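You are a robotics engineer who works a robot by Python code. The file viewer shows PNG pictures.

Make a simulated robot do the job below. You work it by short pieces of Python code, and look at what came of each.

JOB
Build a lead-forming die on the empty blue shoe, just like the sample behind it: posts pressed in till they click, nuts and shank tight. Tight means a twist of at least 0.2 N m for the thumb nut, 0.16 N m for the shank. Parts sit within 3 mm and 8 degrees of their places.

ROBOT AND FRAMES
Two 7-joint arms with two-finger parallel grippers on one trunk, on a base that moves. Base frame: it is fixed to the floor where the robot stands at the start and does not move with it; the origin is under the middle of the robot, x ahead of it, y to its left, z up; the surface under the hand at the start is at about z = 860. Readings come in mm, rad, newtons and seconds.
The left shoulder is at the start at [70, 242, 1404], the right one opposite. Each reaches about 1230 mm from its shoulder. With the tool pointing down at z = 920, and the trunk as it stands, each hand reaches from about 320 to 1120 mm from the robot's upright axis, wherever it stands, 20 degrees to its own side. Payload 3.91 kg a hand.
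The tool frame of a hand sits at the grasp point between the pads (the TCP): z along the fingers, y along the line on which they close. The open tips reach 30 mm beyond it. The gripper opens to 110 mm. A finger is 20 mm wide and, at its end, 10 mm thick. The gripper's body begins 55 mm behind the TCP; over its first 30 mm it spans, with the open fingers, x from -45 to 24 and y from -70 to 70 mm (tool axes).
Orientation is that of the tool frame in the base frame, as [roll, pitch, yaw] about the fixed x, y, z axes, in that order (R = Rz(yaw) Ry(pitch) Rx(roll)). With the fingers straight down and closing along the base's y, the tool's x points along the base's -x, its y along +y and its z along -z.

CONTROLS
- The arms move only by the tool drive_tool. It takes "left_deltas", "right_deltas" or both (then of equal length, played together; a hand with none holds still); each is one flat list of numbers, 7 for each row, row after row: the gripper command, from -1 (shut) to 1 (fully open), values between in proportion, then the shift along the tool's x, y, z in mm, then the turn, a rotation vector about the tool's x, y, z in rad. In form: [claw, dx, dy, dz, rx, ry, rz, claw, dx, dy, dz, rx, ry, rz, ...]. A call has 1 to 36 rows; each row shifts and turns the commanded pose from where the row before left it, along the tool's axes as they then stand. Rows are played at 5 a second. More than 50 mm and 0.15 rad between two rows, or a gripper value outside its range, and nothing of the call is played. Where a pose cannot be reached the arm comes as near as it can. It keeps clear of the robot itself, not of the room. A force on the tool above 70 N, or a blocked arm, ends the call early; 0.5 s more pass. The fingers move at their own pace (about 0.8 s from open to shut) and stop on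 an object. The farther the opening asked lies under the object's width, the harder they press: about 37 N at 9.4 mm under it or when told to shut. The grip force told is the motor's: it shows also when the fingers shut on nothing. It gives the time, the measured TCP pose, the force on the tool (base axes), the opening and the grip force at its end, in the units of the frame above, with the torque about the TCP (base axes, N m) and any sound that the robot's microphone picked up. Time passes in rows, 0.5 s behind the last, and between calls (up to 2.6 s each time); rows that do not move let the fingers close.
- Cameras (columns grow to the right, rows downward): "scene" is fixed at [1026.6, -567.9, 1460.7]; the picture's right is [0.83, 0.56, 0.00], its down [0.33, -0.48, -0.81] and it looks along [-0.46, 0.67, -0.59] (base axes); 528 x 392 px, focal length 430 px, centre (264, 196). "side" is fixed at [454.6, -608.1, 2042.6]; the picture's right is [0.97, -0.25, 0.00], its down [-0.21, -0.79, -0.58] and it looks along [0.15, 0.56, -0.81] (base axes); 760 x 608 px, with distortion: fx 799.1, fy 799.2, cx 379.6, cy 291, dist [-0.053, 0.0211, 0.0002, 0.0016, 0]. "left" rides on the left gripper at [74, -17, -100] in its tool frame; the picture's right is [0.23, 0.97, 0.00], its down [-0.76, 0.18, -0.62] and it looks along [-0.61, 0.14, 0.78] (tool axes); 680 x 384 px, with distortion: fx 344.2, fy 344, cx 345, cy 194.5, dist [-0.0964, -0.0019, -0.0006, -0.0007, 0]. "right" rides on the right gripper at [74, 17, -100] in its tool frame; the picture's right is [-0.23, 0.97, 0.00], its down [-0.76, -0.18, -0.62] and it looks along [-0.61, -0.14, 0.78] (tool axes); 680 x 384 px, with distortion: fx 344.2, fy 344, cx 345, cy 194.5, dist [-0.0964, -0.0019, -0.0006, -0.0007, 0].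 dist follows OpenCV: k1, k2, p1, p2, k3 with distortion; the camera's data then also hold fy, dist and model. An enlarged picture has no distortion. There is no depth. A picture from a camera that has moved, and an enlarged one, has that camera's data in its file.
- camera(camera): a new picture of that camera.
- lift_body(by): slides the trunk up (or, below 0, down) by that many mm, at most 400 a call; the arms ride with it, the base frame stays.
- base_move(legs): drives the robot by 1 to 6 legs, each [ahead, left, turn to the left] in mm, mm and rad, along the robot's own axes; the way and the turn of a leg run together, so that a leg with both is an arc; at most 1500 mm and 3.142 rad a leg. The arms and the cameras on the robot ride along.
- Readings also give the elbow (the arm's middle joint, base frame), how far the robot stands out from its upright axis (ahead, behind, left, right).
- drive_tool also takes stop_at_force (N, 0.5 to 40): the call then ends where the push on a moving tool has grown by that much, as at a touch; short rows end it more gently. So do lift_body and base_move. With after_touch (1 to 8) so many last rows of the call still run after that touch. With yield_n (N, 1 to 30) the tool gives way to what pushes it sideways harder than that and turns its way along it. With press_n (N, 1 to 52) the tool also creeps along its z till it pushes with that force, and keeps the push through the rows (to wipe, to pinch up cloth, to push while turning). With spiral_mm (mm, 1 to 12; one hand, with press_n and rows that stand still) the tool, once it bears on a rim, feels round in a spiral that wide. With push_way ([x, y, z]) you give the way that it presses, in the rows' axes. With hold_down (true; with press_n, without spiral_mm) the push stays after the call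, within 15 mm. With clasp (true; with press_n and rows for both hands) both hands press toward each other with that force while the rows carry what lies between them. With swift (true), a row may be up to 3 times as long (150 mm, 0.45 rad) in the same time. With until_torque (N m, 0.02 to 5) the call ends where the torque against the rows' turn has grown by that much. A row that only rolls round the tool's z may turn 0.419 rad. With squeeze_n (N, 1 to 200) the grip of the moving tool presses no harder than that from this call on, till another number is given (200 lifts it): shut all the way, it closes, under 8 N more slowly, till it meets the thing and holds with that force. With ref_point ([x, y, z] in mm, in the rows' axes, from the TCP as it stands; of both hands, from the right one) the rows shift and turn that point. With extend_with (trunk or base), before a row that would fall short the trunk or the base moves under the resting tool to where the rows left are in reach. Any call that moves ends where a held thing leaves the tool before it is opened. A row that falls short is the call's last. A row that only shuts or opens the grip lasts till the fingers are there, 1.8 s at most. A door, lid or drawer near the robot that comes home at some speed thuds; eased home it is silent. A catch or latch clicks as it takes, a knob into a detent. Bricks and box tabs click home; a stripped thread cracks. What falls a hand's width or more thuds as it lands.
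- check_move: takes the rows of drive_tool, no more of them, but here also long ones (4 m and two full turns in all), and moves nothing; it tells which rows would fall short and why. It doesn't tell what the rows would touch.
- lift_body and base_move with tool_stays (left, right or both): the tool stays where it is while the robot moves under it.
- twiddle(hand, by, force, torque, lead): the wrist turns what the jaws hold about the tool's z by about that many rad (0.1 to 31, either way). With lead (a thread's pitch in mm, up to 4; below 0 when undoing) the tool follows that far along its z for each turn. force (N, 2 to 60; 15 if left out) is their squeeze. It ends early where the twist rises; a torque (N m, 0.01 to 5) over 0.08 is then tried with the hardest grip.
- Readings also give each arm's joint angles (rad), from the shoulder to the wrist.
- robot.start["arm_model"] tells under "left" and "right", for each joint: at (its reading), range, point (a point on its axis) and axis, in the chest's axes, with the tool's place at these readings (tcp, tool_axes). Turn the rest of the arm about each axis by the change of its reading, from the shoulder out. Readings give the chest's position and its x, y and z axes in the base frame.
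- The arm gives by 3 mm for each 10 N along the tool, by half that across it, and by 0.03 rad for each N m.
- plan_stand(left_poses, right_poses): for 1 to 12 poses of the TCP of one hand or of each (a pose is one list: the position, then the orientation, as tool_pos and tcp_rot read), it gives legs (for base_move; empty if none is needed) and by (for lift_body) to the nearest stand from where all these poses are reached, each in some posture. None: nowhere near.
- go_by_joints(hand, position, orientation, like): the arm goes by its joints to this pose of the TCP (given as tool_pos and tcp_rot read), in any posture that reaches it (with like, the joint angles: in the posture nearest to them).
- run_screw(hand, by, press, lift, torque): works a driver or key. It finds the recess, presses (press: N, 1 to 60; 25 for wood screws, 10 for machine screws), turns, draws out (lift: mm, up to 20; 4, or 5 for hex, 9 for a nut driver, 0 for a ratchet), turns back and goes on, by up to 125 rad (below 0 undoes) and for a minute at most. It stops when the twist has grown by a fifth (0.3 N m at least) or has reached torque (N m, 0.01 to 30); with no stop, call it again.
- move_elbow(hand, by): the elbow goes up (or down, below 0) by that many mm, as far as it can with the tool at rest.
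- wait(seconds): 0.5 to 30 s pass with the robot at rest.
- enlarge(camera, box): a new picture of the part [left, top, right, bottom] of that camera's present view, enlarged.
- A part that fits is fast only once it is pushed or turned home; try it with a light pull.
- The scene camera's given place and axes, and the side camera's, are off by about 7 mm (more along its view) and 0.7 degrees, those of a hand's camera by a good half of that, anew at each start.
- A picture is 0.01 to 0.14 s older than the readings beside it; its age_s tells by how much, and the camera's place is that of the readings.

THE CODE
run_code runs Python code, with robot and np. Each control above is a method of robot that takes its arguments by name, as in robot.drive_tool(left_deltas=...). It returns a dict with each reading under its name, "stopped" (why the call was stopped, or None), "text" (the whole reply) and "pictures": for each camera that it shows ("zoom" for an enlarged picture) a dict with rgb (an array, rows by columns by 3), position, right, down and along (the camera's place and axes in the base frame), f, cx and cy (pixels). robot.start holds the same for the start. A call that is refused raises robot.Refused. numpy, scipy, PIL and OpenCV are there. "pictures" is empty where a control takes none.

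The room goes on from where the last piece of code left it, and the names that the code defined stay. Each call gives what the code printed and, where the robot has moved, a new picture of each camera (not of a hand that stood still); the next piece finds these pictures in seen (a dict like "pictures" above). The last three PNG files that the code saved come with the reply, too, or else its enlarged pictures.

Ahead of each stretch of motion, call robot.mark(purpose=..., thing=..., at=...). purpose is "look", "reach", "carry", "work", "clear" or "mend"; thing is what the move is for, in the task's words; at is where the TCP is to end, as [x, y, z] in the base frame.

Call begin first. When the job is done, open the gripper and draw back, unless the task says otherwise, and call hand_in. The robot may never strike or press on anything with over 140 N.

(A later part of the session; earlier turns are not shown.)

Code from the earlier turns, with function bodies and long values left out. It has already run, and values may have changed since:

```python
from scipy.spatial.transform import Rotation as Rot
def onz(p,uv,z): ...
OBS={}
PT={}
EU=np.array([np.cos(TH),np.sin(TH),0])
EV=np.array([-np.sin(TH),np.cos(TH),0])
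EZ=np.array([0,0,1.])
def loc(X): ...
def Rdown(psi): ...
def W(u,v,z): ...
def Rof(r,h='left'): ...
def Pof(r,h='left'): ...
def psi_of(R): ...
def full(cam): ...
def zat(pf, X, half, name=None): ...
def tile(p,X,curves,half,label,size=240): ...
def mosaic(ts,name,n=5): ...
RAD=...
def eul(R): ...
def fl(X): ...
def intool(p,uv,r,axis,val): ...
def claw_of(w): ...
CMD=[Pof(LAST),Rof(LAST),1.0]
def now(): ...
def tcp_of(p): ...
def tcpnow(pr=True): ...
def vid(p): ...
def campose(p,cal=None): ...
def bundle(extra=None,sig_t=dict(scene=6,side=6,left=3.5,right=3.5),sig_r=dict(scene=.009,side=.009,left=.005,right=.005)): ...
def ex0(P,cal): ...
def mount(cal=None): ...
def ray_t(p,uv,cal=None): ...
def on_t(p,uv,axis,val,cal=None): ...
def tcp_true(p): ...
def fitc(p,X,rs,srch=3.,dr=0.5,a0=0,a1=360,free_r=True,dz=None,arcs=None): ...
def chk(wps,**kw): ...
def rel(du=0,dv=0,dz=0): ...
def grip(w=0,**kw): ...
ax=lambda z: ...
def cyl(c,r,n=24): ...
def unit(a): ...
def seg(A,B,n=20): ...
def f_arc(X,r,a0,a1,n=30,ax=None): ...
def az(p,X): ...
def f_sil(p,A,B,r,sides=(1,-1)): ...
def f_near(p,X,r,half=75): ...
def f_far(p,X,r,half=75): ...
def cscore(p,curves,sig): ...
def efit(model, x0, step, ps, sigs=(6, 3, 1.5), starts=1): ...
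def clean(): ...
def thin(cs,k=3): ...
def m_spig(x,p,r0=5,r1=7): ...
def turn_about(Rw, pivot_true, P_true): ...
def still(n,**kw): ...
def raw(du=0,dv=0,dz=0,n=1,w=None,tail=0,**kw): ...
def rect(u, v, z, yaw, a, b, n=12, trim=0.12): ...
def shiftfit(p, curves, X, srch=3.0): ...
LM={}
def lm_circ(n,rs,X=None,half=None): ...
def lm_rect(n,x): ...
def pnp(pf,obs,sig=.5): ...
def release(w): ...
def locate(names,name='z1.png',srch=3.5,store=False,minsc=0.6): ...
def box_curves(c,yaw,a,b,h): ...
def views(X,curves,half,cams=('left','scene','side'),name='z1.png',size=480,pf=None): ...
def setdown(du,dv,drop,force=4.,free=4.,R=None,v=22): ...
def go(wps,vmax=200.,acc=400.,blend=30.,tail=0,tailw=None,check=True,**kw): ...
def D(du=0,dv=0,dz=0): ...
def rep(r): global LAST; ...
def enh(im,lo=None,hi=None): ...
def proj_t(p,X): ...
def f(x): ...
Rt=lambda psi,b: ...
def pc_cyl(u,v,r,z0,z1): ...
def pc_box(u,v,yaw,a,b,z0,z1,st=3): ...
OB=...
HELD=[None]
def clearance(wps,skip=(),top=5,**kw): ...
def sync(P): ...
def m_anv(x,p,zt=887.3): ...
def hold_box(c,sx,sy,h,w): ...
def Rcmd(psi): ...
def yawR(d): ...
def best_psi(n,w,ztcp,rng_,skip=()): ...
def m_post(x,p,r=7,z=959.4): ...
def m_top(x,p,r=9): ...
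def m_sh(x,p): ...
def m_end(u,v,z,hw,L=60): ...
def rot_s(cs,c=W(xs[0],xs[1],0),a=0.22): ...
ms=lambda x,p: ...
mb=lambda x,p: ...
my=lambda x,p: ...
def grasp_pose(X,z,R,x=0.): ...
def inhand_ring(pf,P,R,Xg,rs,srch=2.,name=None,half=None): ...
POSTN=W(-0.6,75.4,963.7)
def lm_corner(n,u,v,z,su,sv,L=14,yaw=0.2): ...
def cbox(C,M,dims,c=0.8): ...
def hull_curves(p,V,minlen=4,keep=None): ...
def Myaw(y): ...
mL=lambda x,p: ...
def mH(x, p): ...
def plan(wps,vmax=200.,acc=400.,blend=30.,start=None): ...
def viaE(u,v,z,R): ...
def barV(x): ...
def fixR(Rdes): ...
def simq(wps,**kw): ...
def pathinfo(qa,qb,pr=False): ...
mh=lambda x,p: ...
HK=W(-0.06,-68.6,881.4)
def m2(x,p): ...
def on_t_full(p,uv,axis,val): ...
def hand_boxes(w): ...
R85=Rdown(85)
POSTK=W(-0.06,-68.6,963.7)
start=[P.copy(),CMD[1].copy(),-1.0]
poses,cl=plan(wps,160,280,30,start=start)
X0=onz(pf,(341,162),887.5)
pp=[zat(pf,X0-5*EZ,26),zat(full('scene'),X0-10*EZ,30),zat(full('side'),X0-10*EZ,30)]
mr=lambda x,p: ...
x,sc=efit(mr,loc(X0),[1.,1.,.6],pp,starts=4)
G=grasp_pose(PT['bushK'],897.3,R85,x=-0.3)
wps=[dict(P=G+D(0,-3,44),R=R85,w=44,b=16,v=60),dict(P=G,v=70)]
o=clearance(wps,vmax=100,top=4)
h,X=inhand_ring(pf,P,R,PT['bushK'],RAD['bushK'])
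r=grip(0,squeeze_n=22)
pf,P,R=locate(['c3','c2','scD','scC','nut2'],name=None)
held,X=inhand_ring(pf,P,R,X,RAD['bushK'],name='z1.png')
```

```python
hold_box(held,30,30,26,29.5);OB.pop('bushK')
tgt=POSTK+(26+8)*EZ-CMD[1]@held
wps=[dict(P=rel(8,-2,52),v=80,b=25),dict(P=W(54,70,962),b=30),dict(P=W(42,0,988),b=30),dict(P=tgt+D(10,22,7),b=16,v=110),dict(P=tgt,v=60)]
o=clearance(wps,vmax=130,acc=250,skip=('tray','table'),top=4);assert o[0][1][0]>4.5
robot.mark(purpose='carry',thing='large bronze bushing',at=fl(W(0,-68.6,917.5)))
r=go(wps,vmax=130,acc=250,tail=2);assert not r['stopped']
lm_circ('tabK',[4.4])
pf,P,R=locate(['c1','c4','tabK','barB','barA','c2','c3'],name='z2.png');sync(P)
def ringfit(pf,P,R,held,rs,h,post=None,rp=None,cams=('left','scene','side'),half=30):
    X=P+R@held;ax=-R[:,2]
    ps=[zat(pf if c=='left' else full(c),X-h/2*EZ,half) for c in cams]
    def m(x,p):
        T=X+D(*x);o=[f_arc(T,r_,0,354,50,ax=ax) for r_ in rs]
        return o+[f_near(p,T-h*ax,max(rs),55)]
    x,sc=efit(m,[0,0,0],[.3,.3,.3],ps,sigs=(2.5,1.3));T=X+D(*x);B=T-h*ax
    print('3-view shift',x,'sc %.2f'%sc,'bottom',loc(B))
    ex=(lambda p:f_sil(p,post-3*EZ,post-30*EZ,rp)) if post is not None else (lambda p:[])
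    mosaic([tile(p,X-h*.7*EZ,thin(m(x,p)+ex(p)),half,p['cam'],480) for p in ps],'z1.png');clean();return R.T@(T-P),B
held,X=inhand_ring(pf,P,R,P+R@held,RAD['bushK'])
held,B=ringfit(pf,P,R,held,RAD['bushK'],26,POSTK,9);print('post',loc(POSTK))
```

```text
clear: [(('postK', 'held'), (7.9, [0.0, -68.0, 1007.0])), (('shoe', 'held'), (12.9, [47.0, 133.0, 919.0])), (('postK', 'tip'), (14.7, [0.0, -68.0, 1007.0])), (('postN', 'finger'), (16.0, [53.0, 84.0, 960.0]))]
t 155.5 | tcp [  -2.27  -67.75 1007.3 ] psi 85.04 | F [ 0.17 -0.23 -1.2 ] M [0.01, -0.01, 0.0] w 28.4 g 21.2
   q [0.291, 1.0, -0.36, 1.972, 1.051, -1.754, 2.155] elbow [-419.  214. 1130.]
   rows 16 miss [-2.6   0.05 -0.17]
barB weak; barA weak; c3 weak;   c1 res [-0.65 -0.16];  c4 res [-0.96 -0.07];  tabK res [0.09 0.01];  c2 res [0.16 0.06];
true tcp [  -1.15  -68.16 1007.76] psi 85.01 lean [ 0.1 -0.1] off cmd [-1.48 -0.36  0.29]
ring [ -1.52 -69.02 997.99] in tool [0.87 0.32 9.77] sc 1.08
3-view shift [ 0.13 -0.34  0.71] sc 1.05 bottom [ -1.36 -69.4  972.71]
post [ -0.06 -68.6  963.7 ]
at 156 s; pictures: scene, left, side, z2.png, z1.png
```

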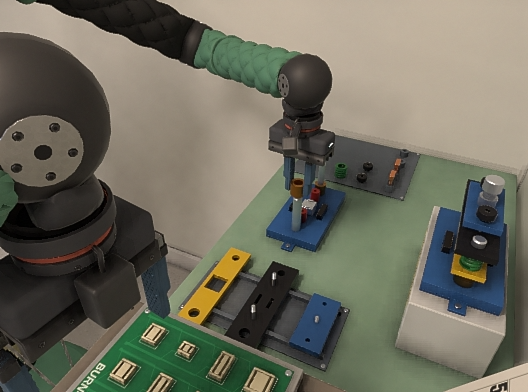

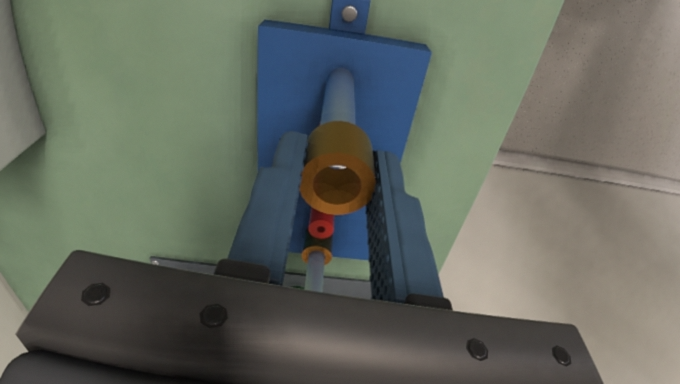

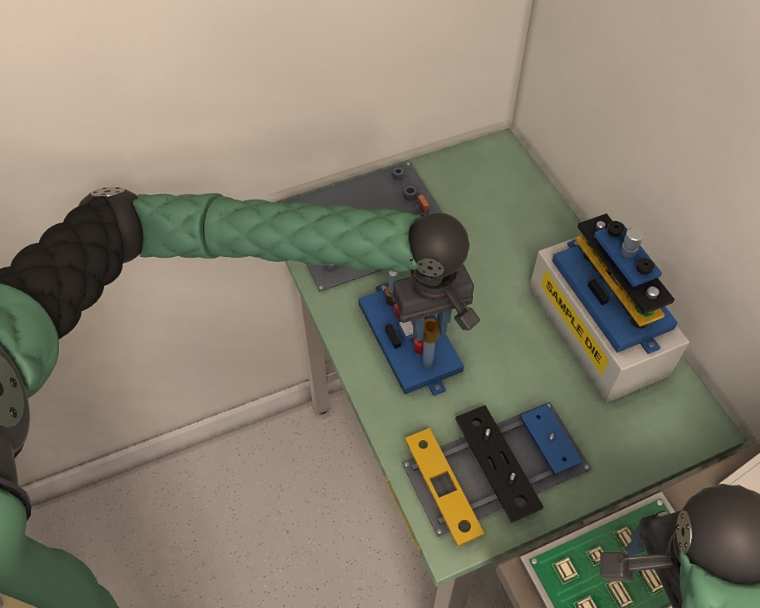

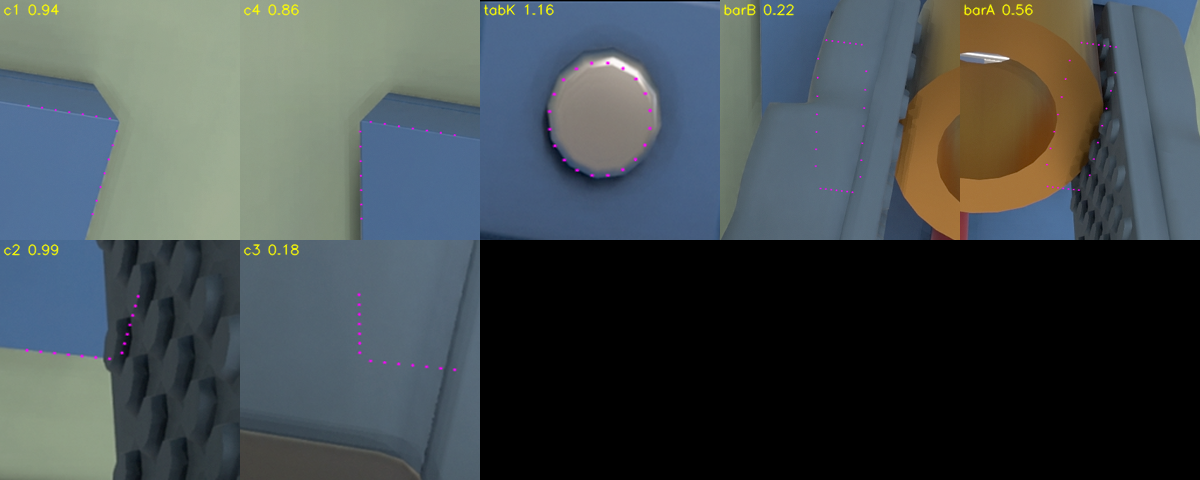

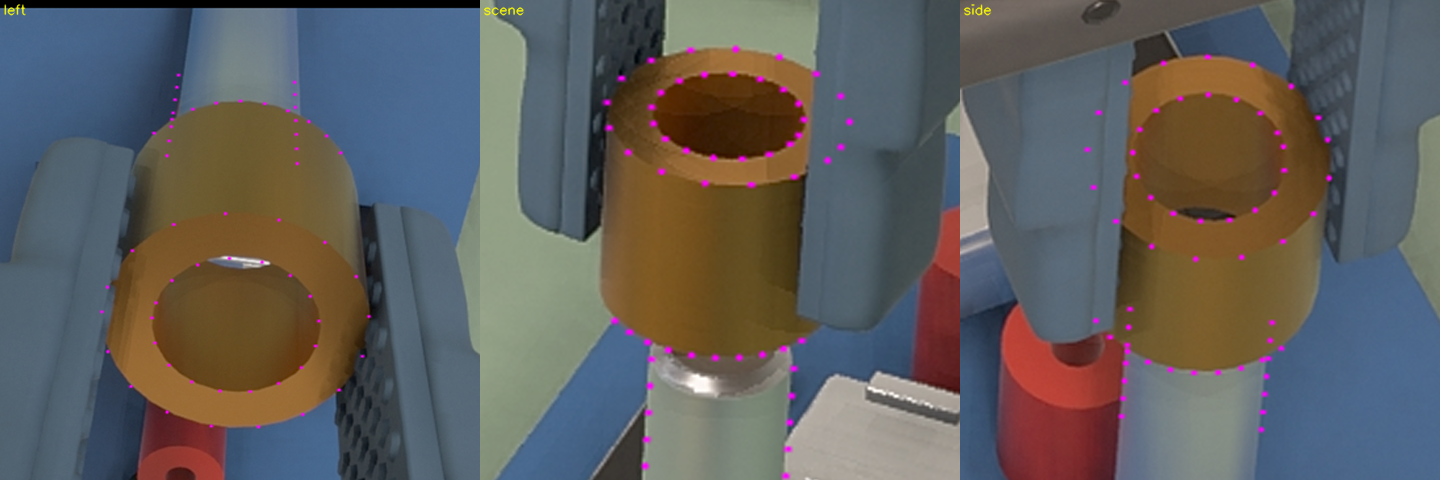

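```python
LM.pop('tabK')
r=setdown(0.7,0.6,93.5,force=6,free=4,v=25)
pf,P,R=locate(['c1','c4','barB','barA','redN'],name=None);sync(P);print('bottom',loc(P+R@(held+[0,0,26])))
ps=views(HK+14*EZ,lambda p:thin([f_near(p,HK,15,85),f_arc(HK+26*EZ,15,0,354,60)]),28,size=480,pf=pf,cams=('scene','side'))
```

```text
t 160.1 | tcp [ -0.58 -67.28 915.6 ] psi 85.04 | F [ 0.54  0.23 -0.1 ] M [0.01, -0.01, 0.0] w 28.3 g 21.2
   q [0.229, 0.949, -0.407, 1.883, 0.953, -1.635, 2.108] elbow [-434.  196. 1097.]
   >> ["stopped in row 19 (left hand): the force on the tool changed by as much as was asked; the commanded pose now lies on the row's line, as far along as the tool got"]
   rows 19 miss [-0.13  0.28 -0.  ]
barB weak; redN out;   c1 res [-0.34 -0.  ];  c4 res [0.04 0.16];  barA res [ 0.3 -0.4];
true tcp [  0.28 -67.83 917.65] psi 85.06 lean [0.18 0.33] off cmd [ 0.73 -0.27  2.05]
bottom [  0.12 -68.81 882.59]
at 160 s; pictures: scene, left, side, z1.png
```

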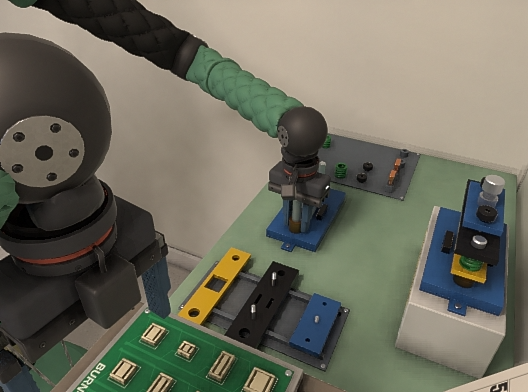

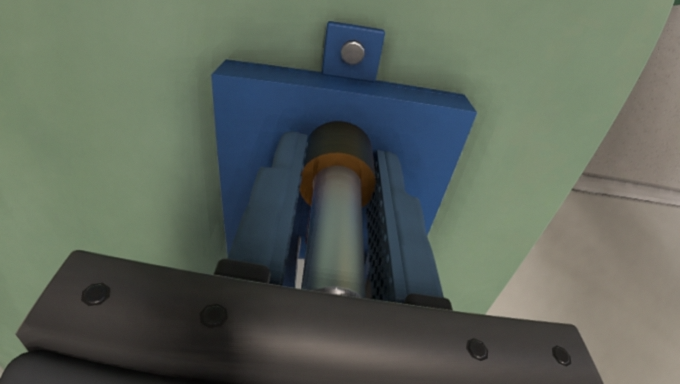

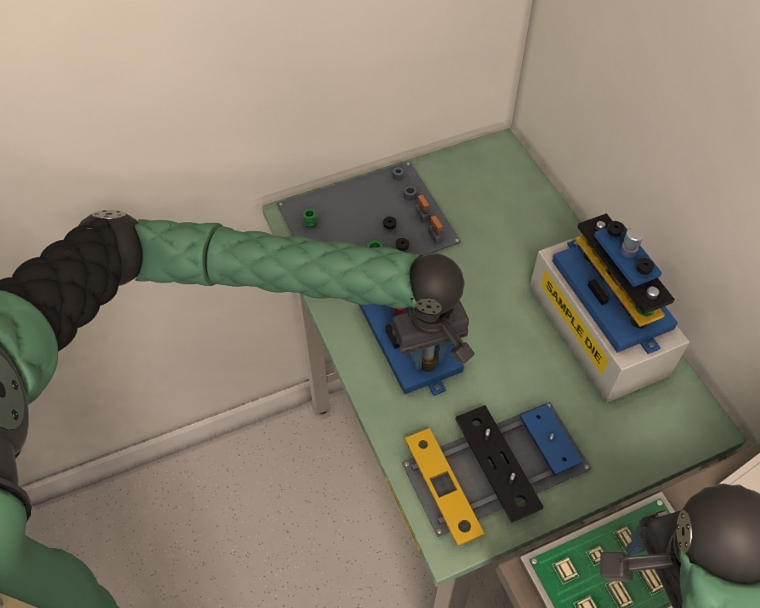

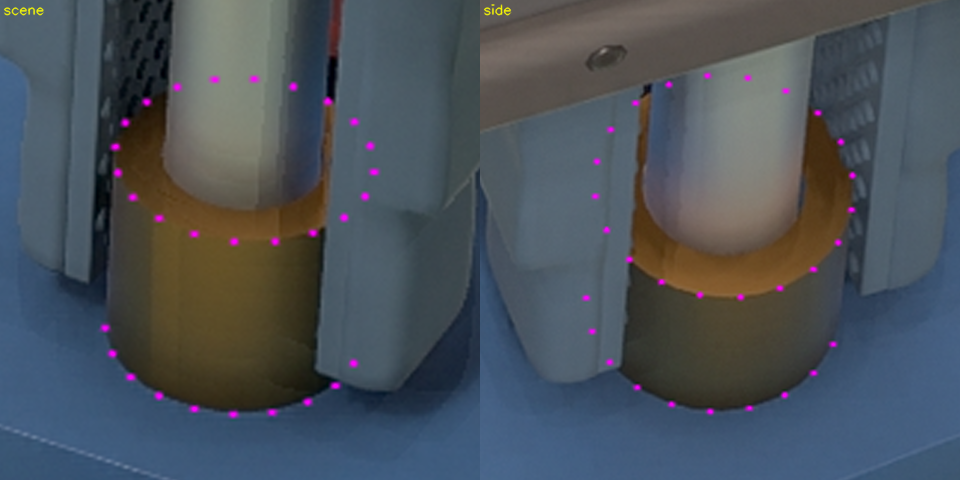

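```python
HELD[0]=None;OB['bushK']=pc_cyl(-.1,-68.6,15,881,907.5)
OB['rails']=np.vstack([pc_box(25,-230,0,255,8,866,875),pc_box(25,-314,0,255,8,866,875)])
YCEN=(PT['yN']+PT['yK'])/2;dY=PT['yN']-PT['yK'];yawY=np.degrees(np.arctan2(-dY@EU,dY@EV));print(loc(YCEN),yawY)
RY=Rdown(90+yawY);G=grasp_pose(YCEN,899,RY,x=0.3)
robot.mark(purpose='clear',thing='large bronze bushing',at=fl(rel(0,-40,45)))
r=release(39)
wps=[dict(P=rel(0,-1,32),b=16,v=110),dict(P=rel(-2,-50,48),b=25),dict(P=G+D(2,8,62),R=RY,w=58,b=35),dict(P=G+D(0,0,24),v=100)]
o=clearance(wps+[dict(P=G)],vmax=210,skip=('bushK','shoe'),top=6);assert o[0][1][0]>2.5
simq(wps,vmax=210)
robot.mark(purpose='reach',thing='yellow plate',at=fl(G))
r=go(wps,vmax=210,tail=1)
pf,P,R=locate(['yN','yK','bN','bK','tN','tK'],name='z1.png');sync(P);print(R.T@(YCEN-P))
```

```text
[ -69.78 -271.76  883.23] 0.147025267423076
t 160.7 | tcp [  0.72 -69.49 915.8 ] psi 85.04 | F [0.59 0.62 0.2 ] M [-0.01, 0.0, -0.01] w 39.0 g 0.1
   q [0.232, 0.948, -0.408, 1.881, 0.953, -1.637, 2.107] elbow [-434.  199. 1099.]
clear: [(('rack', 'tip'), (3.0, [-69.0, -271.0, 899.0])), (('yel', 'tip'), (7.4, [-69.0, -271.0, 911.0])), (('table', 'tip'), (7.7, [-69.0, -271.0, 899.0])), (('postK', 'base'), (8.6, [0.0, -68.0, 922.0])), (('postK', 'tip'), (9.8, [-0.0, -81.0, 951.0])), (('postK', 'finger'), (9.8, [-0.0, -81.0, 951.0]))]
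3 [ 0.32  0.9  -0.44  1.94  0.96 -1.76  2.19] 0.0 [-401.  180. 1082.]
7 [ 0.34  0.73 -0.54  2.07  0.84 -1.88  2.46] 0.0 [-385.  113. 1023.]
10 [ 0.31  0.7  -0.58  2.05  0.78 -1.84  2.48] 0.0 [-392.   96. 1006.]
t 163.4 | tcp [ -70.01 -271.94  920.  ] psi 90.14 | F [-0.25  0.34  0.4 ] M [0.01, 0.03, -0.04] w 57.3 g 0.0
   q [0.333, 0.744, -0.634, 2.066, 0.808, -1.799, 2.519] elbow [-389.  111. 1026.]
   rows 12 miss [-0.61 -0.48 -3.  ]
yK out; bK out; tN out; tK out;   yN res [-0.01  0.  ];  bN res [ 0. -0.];
true tcp [ -69.58 -271.79  921.46] psi 90.02 lean [0.07 0.23] off cmd [-0.18 -0.33 -1.54]
[ 0.12  0.24 38.23]
at 163 s; pictures: scene, left, side, z1.png
```

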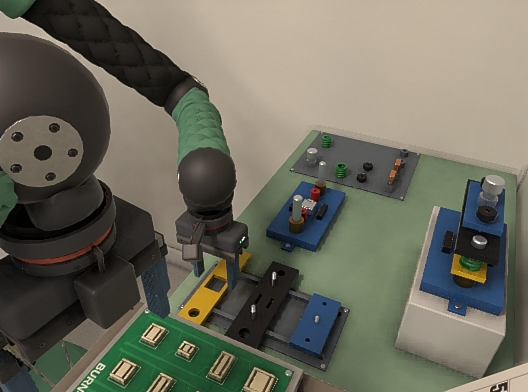

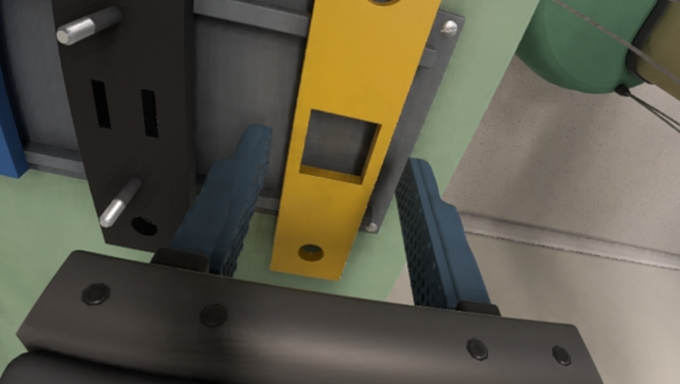

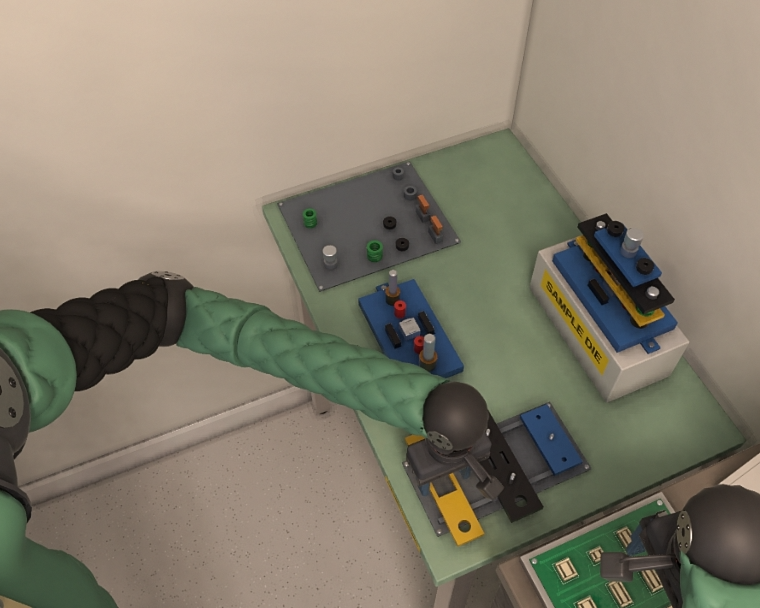

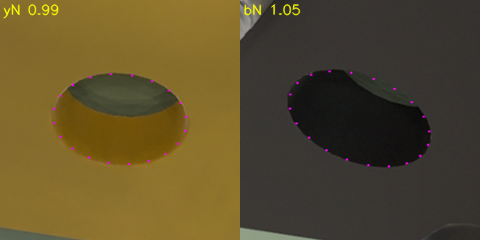

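```python
fs=full('scene');fd=full('side');ts=[]
pw=zat(pf,YCEN,32);x,sc=efit(lambda x,p:rect(x[0],x[1],883.23,yawY,x[2],x[3],20),[-69.6,-271.8,30,36],[.5,.5,.5,.5],[pw],starts=3);print('window',x,sc);WIN=x
ts.append(tile(pw,YCEN,thin(rect(x[0],x[1],883.23,yawY,x[2],x[3],20)),30,'win',400))
x,sc=efit(lambda x,p:rect(x[0],-271.8,883.23,yawY,x[1],70,20)[1::2],[-69.6,43.6],[.5,.5],[pw],sigs=(3,1.5));print('yellow edges',x,sc)
BCEN=(PT['bN']+PT['bK'])/2;dB=PT['bN']-PT['bK'];yawB=np.degrees(np.arctan2(-dB@EU,dB@EV));print('black',loc(BCEN),yawB);cb=loc(BCEN)
pq=[zat(f,BCEN,30) for f in(pf,fs,fd)]
mslot=lambda x,p:rect(cb[0]+x[0]-x[2],cb[1]+x[1],cb[2],yawB,x[3],x[4],14)+rect(cb[0]+x[0]+x[2],cb[1]+x[1],cb[2],yawB,x[3],x[4],14)
x,sc=efit(mslot,[0,0,11,7,24],[.4,.4,.4,.4,.4],pq[:2],starts=3);print('slots',x,sc);SL=x
ts+=[tile(p,BCEN,thin(mslot(x,p),2),24,'slots',400) for p in pq[:2]]
mosaic(ts,'z1.png');zat(pf,PT['stK']-12*EZ,25,'z2.png');clean()
G=grasp_pose(YCEN,899.3,RY,x=0.3)
r=go([dict(P=G,R=yawR(90+yawY-psi_of(R)))],vmax=55);r=grip(0,squeeze_n=200);assert 41<r['left_width']<45
```

```text
window [ -69.97 -271.77   31.23   34.16] 1.4490259524449491
yellow edges [-69.88  43.83] 1.6919225417787764
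black [  25.2  -271.39  885.41] 0.17257268928130085
slots [-0.14 -0.08 10.99  5.83 22.83] 1.5640508925157892
t 164.5 | tcp [ -70.41 -271.18  898.  ] psi 90.14 | F [-0.37 -0.45 -0.6 ] M [0.0, 0.02, 0.01] w 57.3 g 0.1
   q [0.312, 0.738, -0.644, 2.039, 0.782, -1.765, 2.501] elbow [-400.  108. 1023.]
   rows 3 miss [-1.    0.28 -1.3 ]
t 165.5 | tcp [ -70.07 -271.63  898.4 ] psi 90.14 | F [-0.72 -0.1   0.4 ] M [0.02, 0.01, -0.01] w 43.5 g 36.9
   q [0.314, 0.738, -0.644, 2.039, 0.782, -1.765, 2.501] elbow [-396.  109. 1022.]
at 166 s; pictures: scene, left, side, z1.png, z2.png
```

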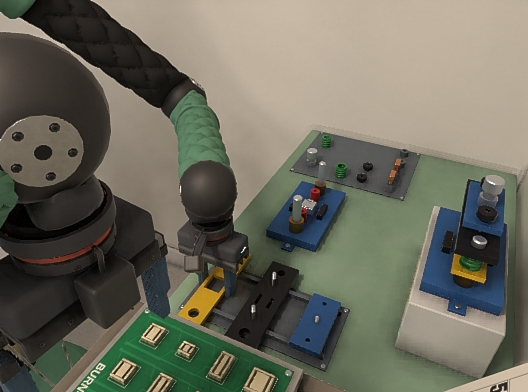

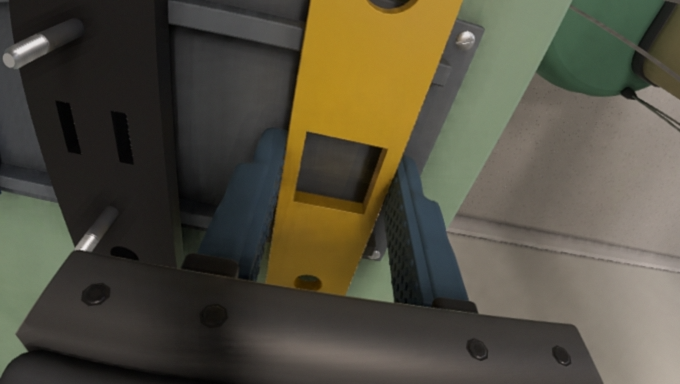

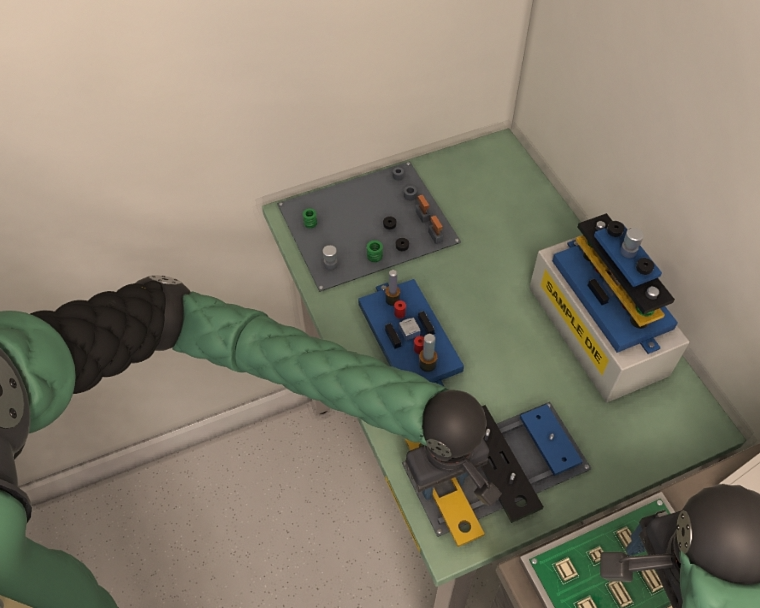

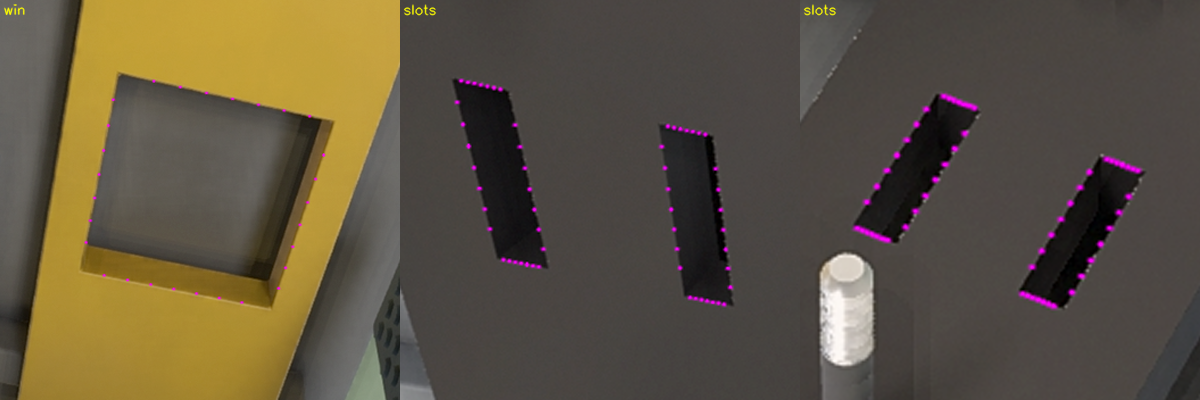

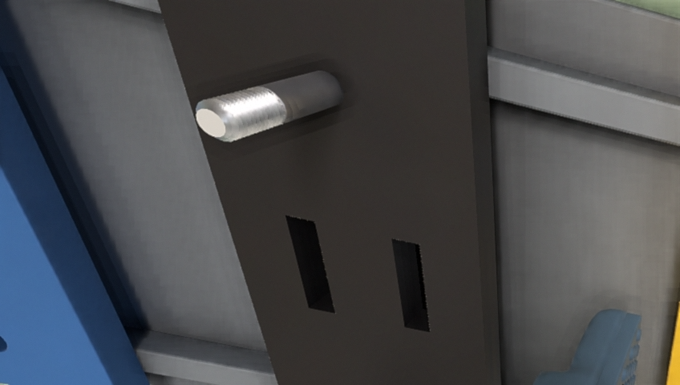

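```python
import inspect
from PIL import Image
for c in ['left','scene','side']:
    p=full(c);Image.fromarray(p['rgb']).save('f_%s.png'%c)
```

```text
at 166 s; pictures: f_left.png, f_scene.png, f_side.png
```

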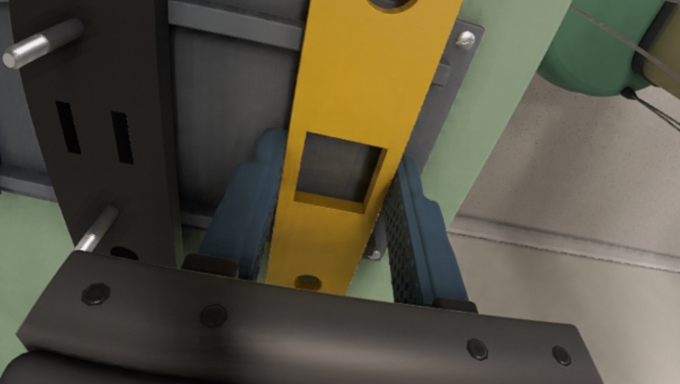

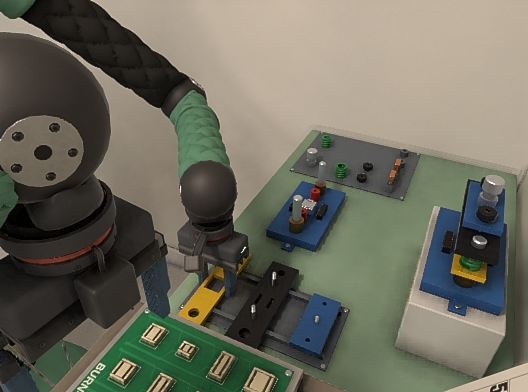

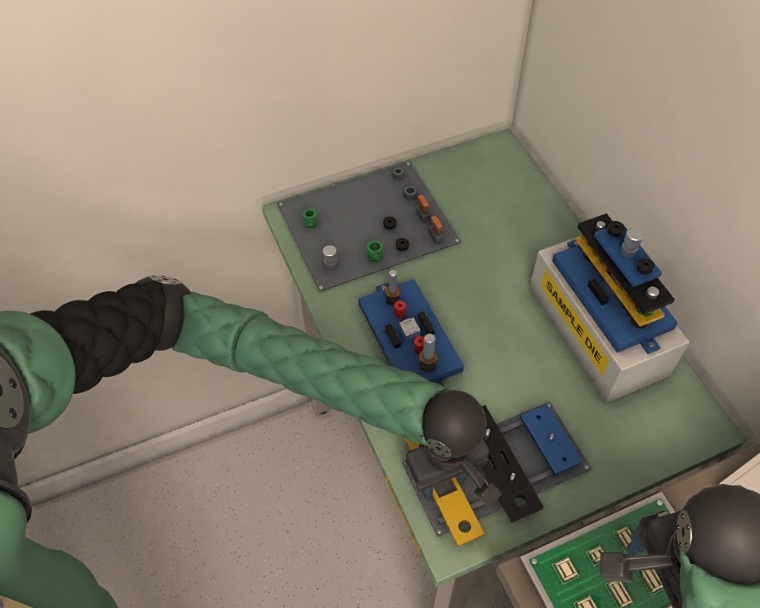

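```python
print({k:loc(PT[k]) for k in ['scA','scB','scC','scD','yN','yK','bN','bK','tN','tK','barA','barB']})
print(WIN, loc(YCEN) if np.array(YCEN)[2]>0 else YCEN, RAD)
for k in ['barA','barB','anvil','redN','redK','bushN','bushK']:
    L=np.array([loc(x) for x in OB[k]]);print(k,L.min(0),L.max(0))
pf,P,R=locate(['scA','scB','scC','scD','bN','bK','yN','yK'])
```

```text
{'scA': array([-105.85,  386.21,  866.83]), 'scB': array([173.01, 387.09, 866.84]), 'scC': array([174. , 164. , 866.8]), 'scD': array([-104.87,  163.16,  866.83]), 'yN': array([ -69.96, -199.76,  883.26]), 'yK': array([ -69.59, -343.75,  883.21]), 'bN': array([  24.98, -199.39,  885.44]), 'bK': array([  25.41, -343.4 ,  885.37]), 'tN': array([ 120.08, -231.2 ,  885.41]), 'tK': array([ 120.32, -311.21,  885.36]), 'barA': array([-32.3,   3.5, 892.6]), 'barB': array([ 31.5,   3.6, 892.6])}
[ -69.97 -271.77   31.23   34.16] [ -69.78 -271.76  883.23] {'holeK': [7.25], 'holeN': [5.25], 'yN': [7.5], 'yK': [9.5], 'bN': [7.3], 'bK': [9.3], 'tN': [3.7], 'tK': [3.7], 'red1': [3.5, 10], 'red2': [3.5, 10], 'bushK': [9.4, 15], 'bushN': [7.4, 13], 'sprK': [9.7, 15], 'sprN': [7.7, 13], 'nut1': [3.25], 'nut2': [3.25]}
barA [-38.4 -18.7 881. ] [-26.4  25.3 893.2]
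barB [ 25.6 -18.6 881. ] [ 37.6  25.4 893.4]
anvil [-14.4 -11.8 881. ] [ 13.6  18.2 899.2]
redN [-10.5  33.4 881. ] [  9.5  53.3 907.5]
redK [-10.1  -46.65 881.  ] [  9.9  -26.75 907.5 ]
bushN [-13.56  62.41 881.  ] [ 12.4   88.39 907.5 ]
bushK [-15.06 -83.59 881.  ] [ 14.9  -53.61 907.5 ]
scA out; scB out; scC out; scD out; bK out; yN out; yK out;   bN res [-0.   -0.01];
true tcp [ -69.87 -271.75  898.93] psi 90.13 lean [0.11 0.26] off cmd [-0.47 -0.3  -0.37]
at 166 s; pictures: z1.png
```

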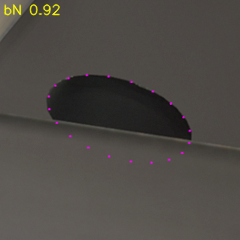

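```python
def Rz_(d): return Rot.from_rotvec(np.radians(d)*EZ).as_matrix()
BAS=np.stack([EU,EV,EZ],1)
def yel_curves(C,M):
    # C: centre of top face, M: columns u',v',up
    e1,e2,e3=M.T
    def circ(X,r,a0=0,a1=354,n=50):
        a=np.radians(np.linspace(a0,a1,n));return X+r*(np.outer(np.cos(a),e1)+np.outer(np.sin(a),e2))
    K=[C+e1*31.2/2*i+e2*34.2/2*j for i,j in((-1,-1),(1,-1),(1,1),(-1,1))]
    win=[seg(K[i]+(K[(i+1)%4]-K[i])*.1,K[(i+1)%4]+(K[i]-K[(i+1)%4])*.1,20) for i in range(4)]
    return dict(win=win,N=[circ(C+72*e2,7.5)],K=[circ(C-72*e2,9.5)],Kn=[circ(C-72*e2,9.5,20,160,25)],
       edge=[seg(C+s*21.9*e1-30*e2,C+s*21.9*e1-62*e2,25) for s in(1,-1)])
C0=W(-69.8,-271.76,883.23);M0=Rz_(.147)@BAS
pw=zat(pf,C0,30);pn=zat(pf,C0+72*EV,16);pk=zat(pf,C0-52*EV,26)
for p in (pw,pn,pk): p['part']={id(pw):['win'],id(pn):['N'],id(pk):['Kn','edge']}[id(p)]
def m(x,p):
    c=yel_curves(C0+D(x[0],x[1],x[3]),Rz_(x[2])@M0);return sum([c[k] for k in p['part']],[])
x,sc=efit(m,[0,0,0,0],[.5,.5,.3,.3],[pw,pn,pk],sigs=(5,2.5,1.3));print(x,sc)
mosaic([tile(p,X,thin(m(x,p)),h,'',480) for p,X,h in((pw,C0,30),(pn,C0+72*EV,16),(pk,C0-52*EV,30))],'z1.png')
C=C0+D(x[0],x[1],x[3]);M=Rz_(x[2])@M0
YH=(R.T@(C-P),R.T@M);print(YH)
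clean()
```

```text
[-0.34 -1.39  0.08  0.5 ] 1.197103970507732
(array([ 1.47,  0.3 , 15.19]), array([[-0., -1., -0.],
       [-1.,  0., -0.],
       [ 0.,  0., -1.]]))
at 166 s; pictures: z1.png
```

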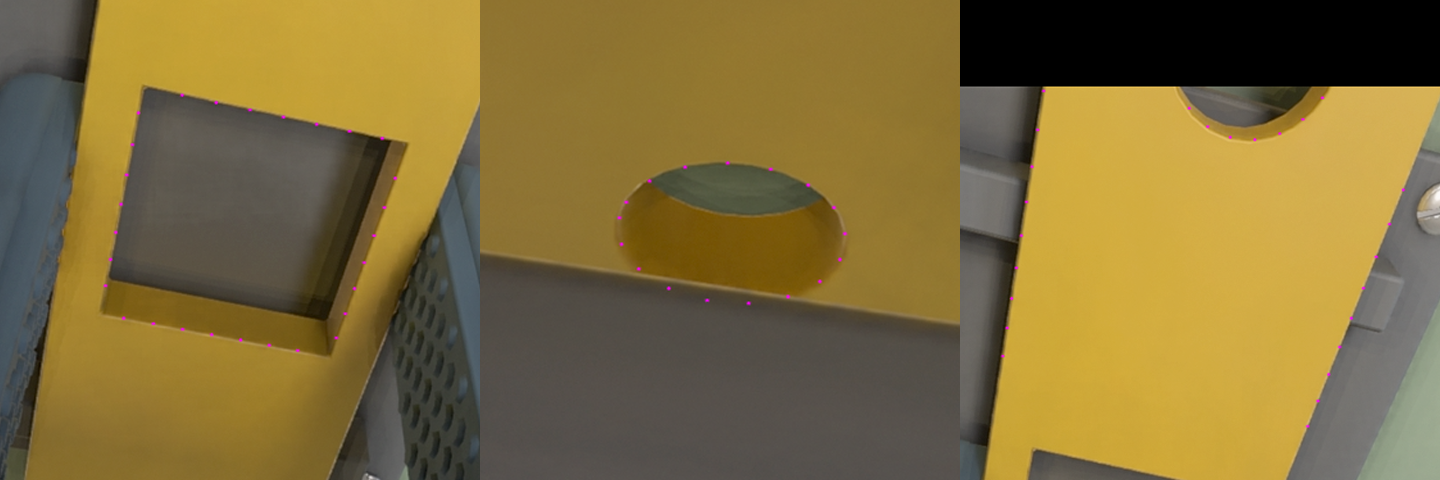

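```python
OB.pop('yel',None)
h=YH[0];HELD[0]=((h[0]-94,h[1]-22,h[2]),(h[0]+94,h[1]+22,h[2]+9),43.5)
PC=(POSTN+POSTK)/2;print(loc(PC))
Rg=CMD[1]
T=PC-Rg@h;T[2]=963.7+8+h[2]+8.5;print(loc(T))
wps=[dict(P=rel(0,0,45),b=30),dict(P=W(-48,-190,1005),b=70),dict(P=T+D(0,-25,8),b=20),dict(P=T)]
clearance(wps,vmax=150,acc=250,skip=('rails','rack'),top=6)
simq(wps)
```

```text
[ -0.33   3.4  963.7 ]
[ -0.04   4.87 995.39]
clear: [(('postK', 'held'), (7.4, [-0.0, 5.0, 995.0])), (('postN', 'held'), (7.4, [-0.0, 5.0, 995.0])), (('postK', 'tip'), (10.0, [-13.0, -67.0, 1004.0])), (('table', 'tip'), (14.5, [-69.0, -271.0, 906.0])), (('table', 'held'), (20.3, [-69.0, -271.0, 906.0])), (('blk', 'tip'), (36.6, [-69.0, -271.0, 914.0]))]
3 [ 0.37  0.81 -0.55  2.09  0.92 -1.85  2.49] 0.0 [-379.  141. 1053.]
7 [ 0.3   1.   -0.39  1.99  1.05 -1.75  2.28] 0.0 [-414.  216. 1122.]
11 [ 0.24  1.09 -0.32  1.89  1.1  -1.66  2.15] 0.0 [-438.  246. 1156.]
at 166 s; pictures: none, as the robot has not moved
```

```python
robot.mark(purpose='carry',thing='yellow plate',at=fl(T-56*EZ))
r=go(wps,vmax=150,acc=250,tail=2);assert not r['stopped']
pf,P,R=locate(['c1','c2','c3','c4','postKt','postNt','redN','barA','barB','anvilT','sprK','sprN','nut2'])
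```

```text
t 169.0 | tcp [ -0.04   5.37 995.1 ] psi 90.14 | F [ 0.1  -0.01 -2.3 ] M [0.0, 0.0, -0.03] w 43.5 g 36.8
   q [0.22, 1.117, -0.33, 1.909, 1.117, -1.637, 2.155] elbow [-446.  251. 1174.]
   rows 17 miss [-0.    0.5  -0.29]
c1 out; c3 weak; c4 out; postKt out; postNt weak; barA weak; anvilT weak; sprK weak; sprN out; nut2 weak;   c2 res [ 0.61 -0.34];  redN res [-1.73  0.98];  barB res [ 0.02 -0.08];
true tcp [   0.01    2.78 1001.13] psi 90.17 lean [-0.2   0.41] off cmd [ 0.05 -2.09  5.74]
at 169 s; pictures: scene, left, side, z1.png
```

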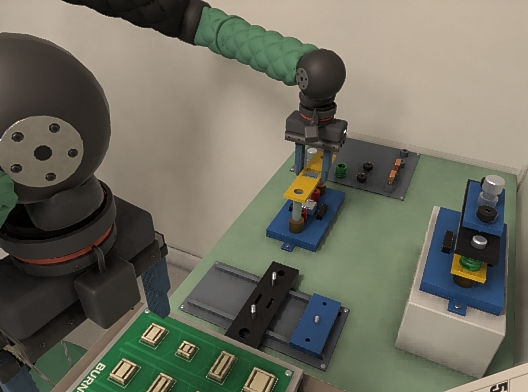

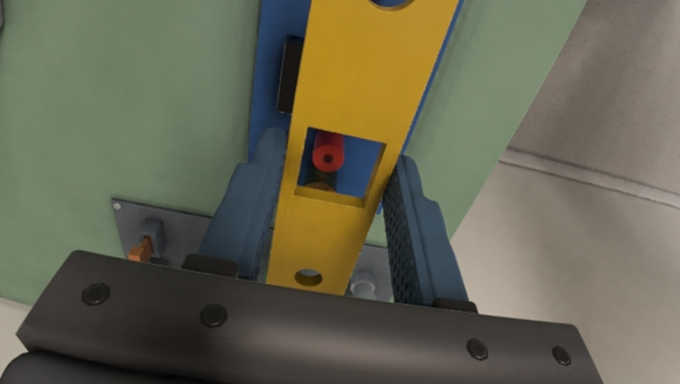

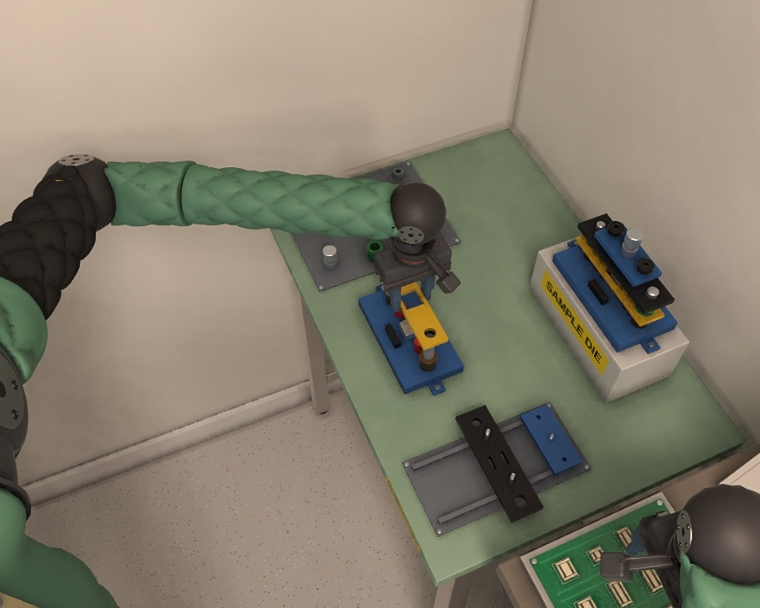

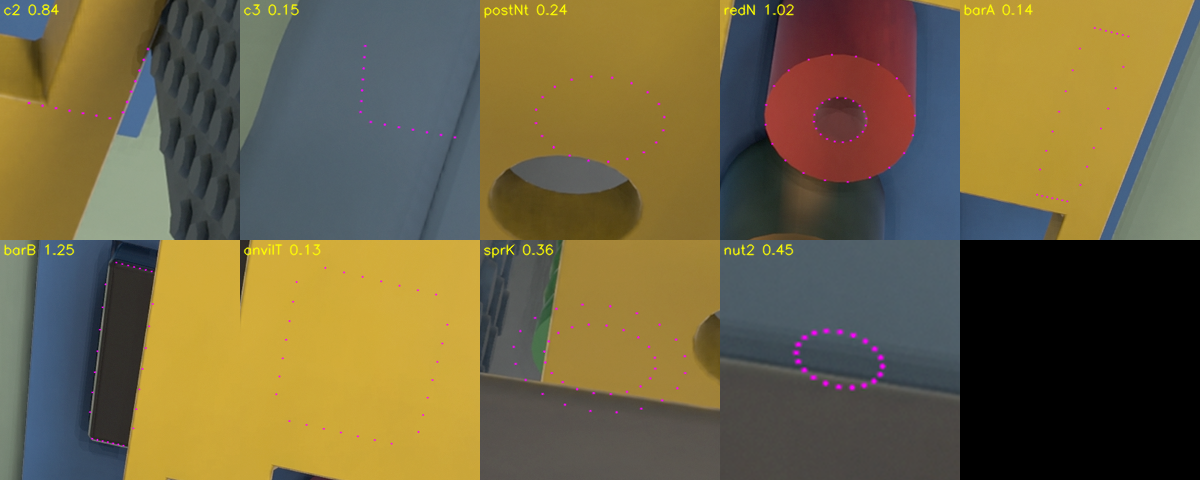

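```python
pf,P,R=locate(['redN','barB','scC'],name='z2.png')
C0=P+R@YH[0];M0=R@YH[1];print(loc(C0))
def circM(X,M,r,a0=0,a1=354,n=50):
    a=np.radians(np.linspace(a0,a1,n));return X+r*(np.outer(np.cos(a),M[:,0])+np.outer(np.sin(a),M[:,1]))
def pose6(x,C0,M0): return C0+D(*x[:3]),Rot.from_rotvec(np.radians(BAS@x[3:6])).as_matrix()@M0
pw=zat(pf,C0,30);pn=zat(pf,C0+72*EV,16);pk=zat(pf,C0-52*EV,26)
for p,k in ((pw,['win']),(pn,['N']),(pk,['Kn','edge'])): p['part']=k
def m(x,p):
    c=yel_curves(*pose6(x,C0,M0));return sum([c[k] for k in p['part']],[])
x,sc=efit(m,[0]*6,[.5,.5,.5,1,.5,.3],[pw,pn,pk],sigs=(10,5,2.5,1.3),starts=3);print(x,sc)
C1,M1=pose6(x,C0,M0);print('holes',loc(C1+72*M1[:,1]),loc(C1-72*M1[:,1]),'inhand',R.T@(C1-P))
mosaic([tile(p,X,thin(m(x,p)),h,'',480) for p,X,h in((pw,C0,30),(pn,C0+72*EV,16),(pk,C0-52*EV,30))],'z1.png')
def outl(C,M,a,b,t):
    e1,e2,e3=M.T;K=[C+e1*a/2*i+e2*b/2*j for i,j in((-1,-1),(1,-1),(1,1),(-1,1))]
    return [seg(K[i],K[(i+1)%4],60 if i%2 else 15) for i in range(4)]
cv=lambda p:thin(yel_curves(C1,M1)['K']+yel_curves(C1,M1)['N']+outl(C1,M1,43.8,188,8.5)+f_sil(p,POSTK-3*EZ,POSTK-30*EZ,9))
views(C1-72*M1[:,1]-8*EZ,cv,36,cams=('scene','side'),name='z3.png',size=600);clean()
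```

```text
redN res [-0.37  0.02];  barB res [0.41 0.01];  scC res [-0.01 -0.  ];
true tcp [  0.25   5.28 996.43] psi 89.83 lean [0.09 0.17] off cmd [0.29 0.41 1.04]
[ -0.03   3.86 981.24]
[-0.02  0.12 -4.08  0.07  0.65  0.01] 1.207004530436676
holes [  0.02  75.98 977.13] [ -0.13 -68.03 977.18] inhand [ 1.36  0.33 19.27]
at 169 s; pictures: z2.png, z1.png, z3.png
```

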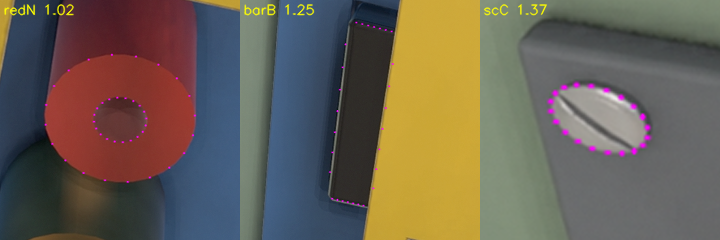

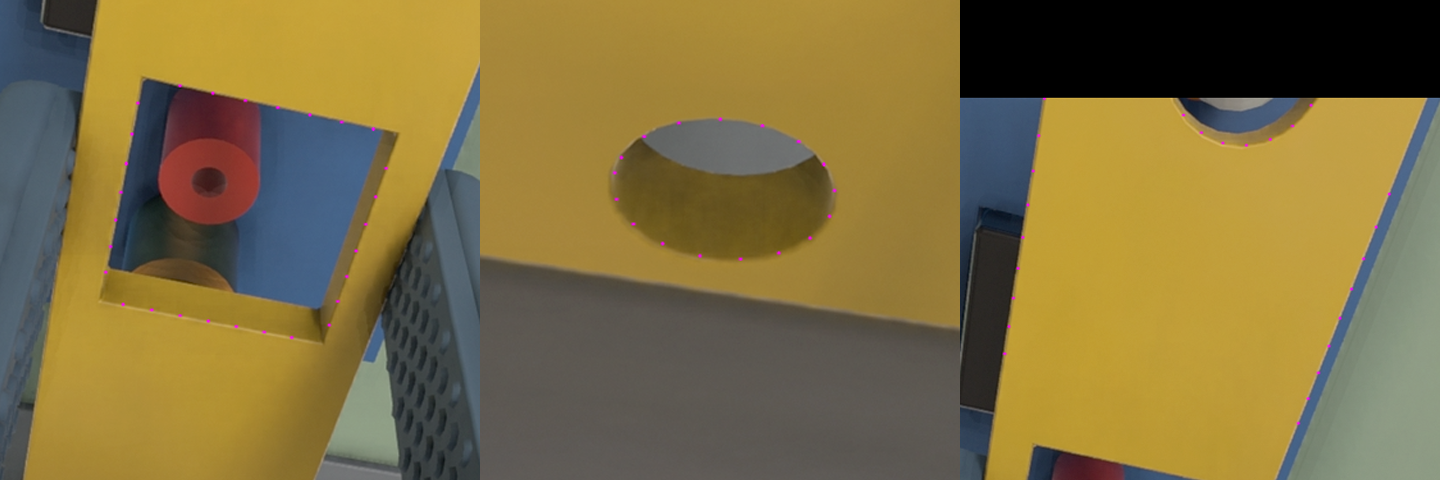

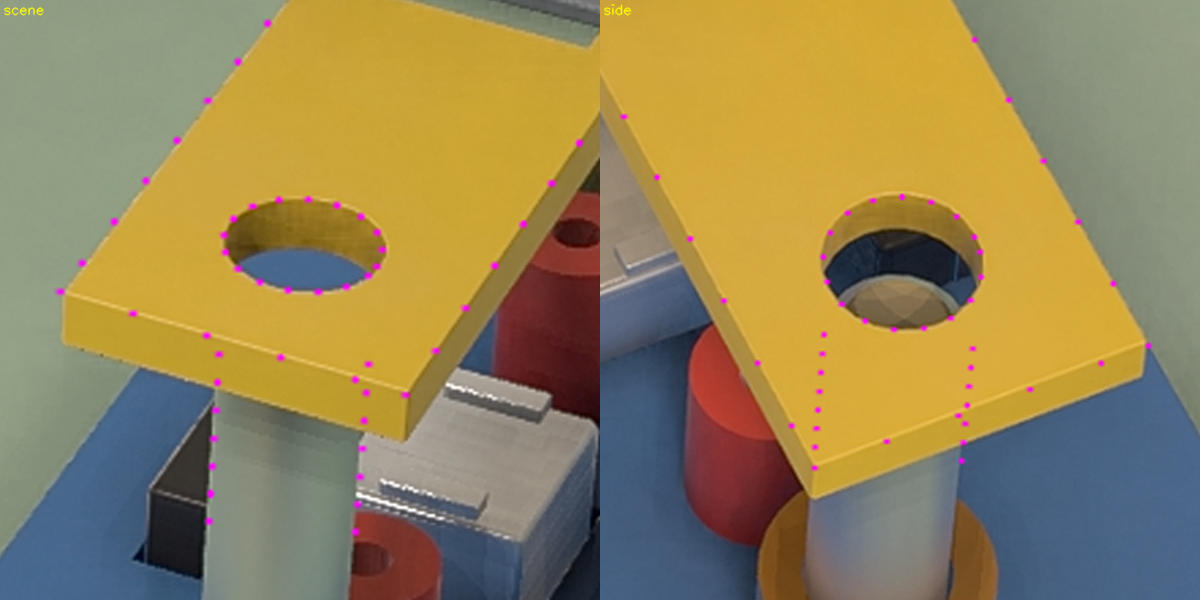

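```python
robot.mark(purpose='carry',thing='yellow plate',at=fl(rel(-.3,-.55,-62)))
r=setdown(-.3,-.55,65,force=6,free=3,R=yawR(.2),v=25)
print(r['stopped'])
```

```text
t 172.5 | tcp [ -0.06   5.27 933.2 ] psi 90.14 | F [-3.35 -0.84  0.3 ] M [-0.05, 0.02, 0.04] w 43.5 g 36.9
   q [0.188, 1.07, -0.367, 1.852, 1.051, -1.569, 2.128] elbow [-451.  237. 1150.]
   >> ["stopped in row 14 (left hand): the force on the tool changed by as much as was asked; the commanded pose now lies on the row's line, as far along as the tool got"]
   rows 14 miss [ 0.28  0.95 -0.  ]
stopped in row 14 (left hand): the force on the tool changed by as much as was asked; the commanded pose now lies on the row's line, as far along as the tool got
at 173 s; pictures: scene, left, side
```

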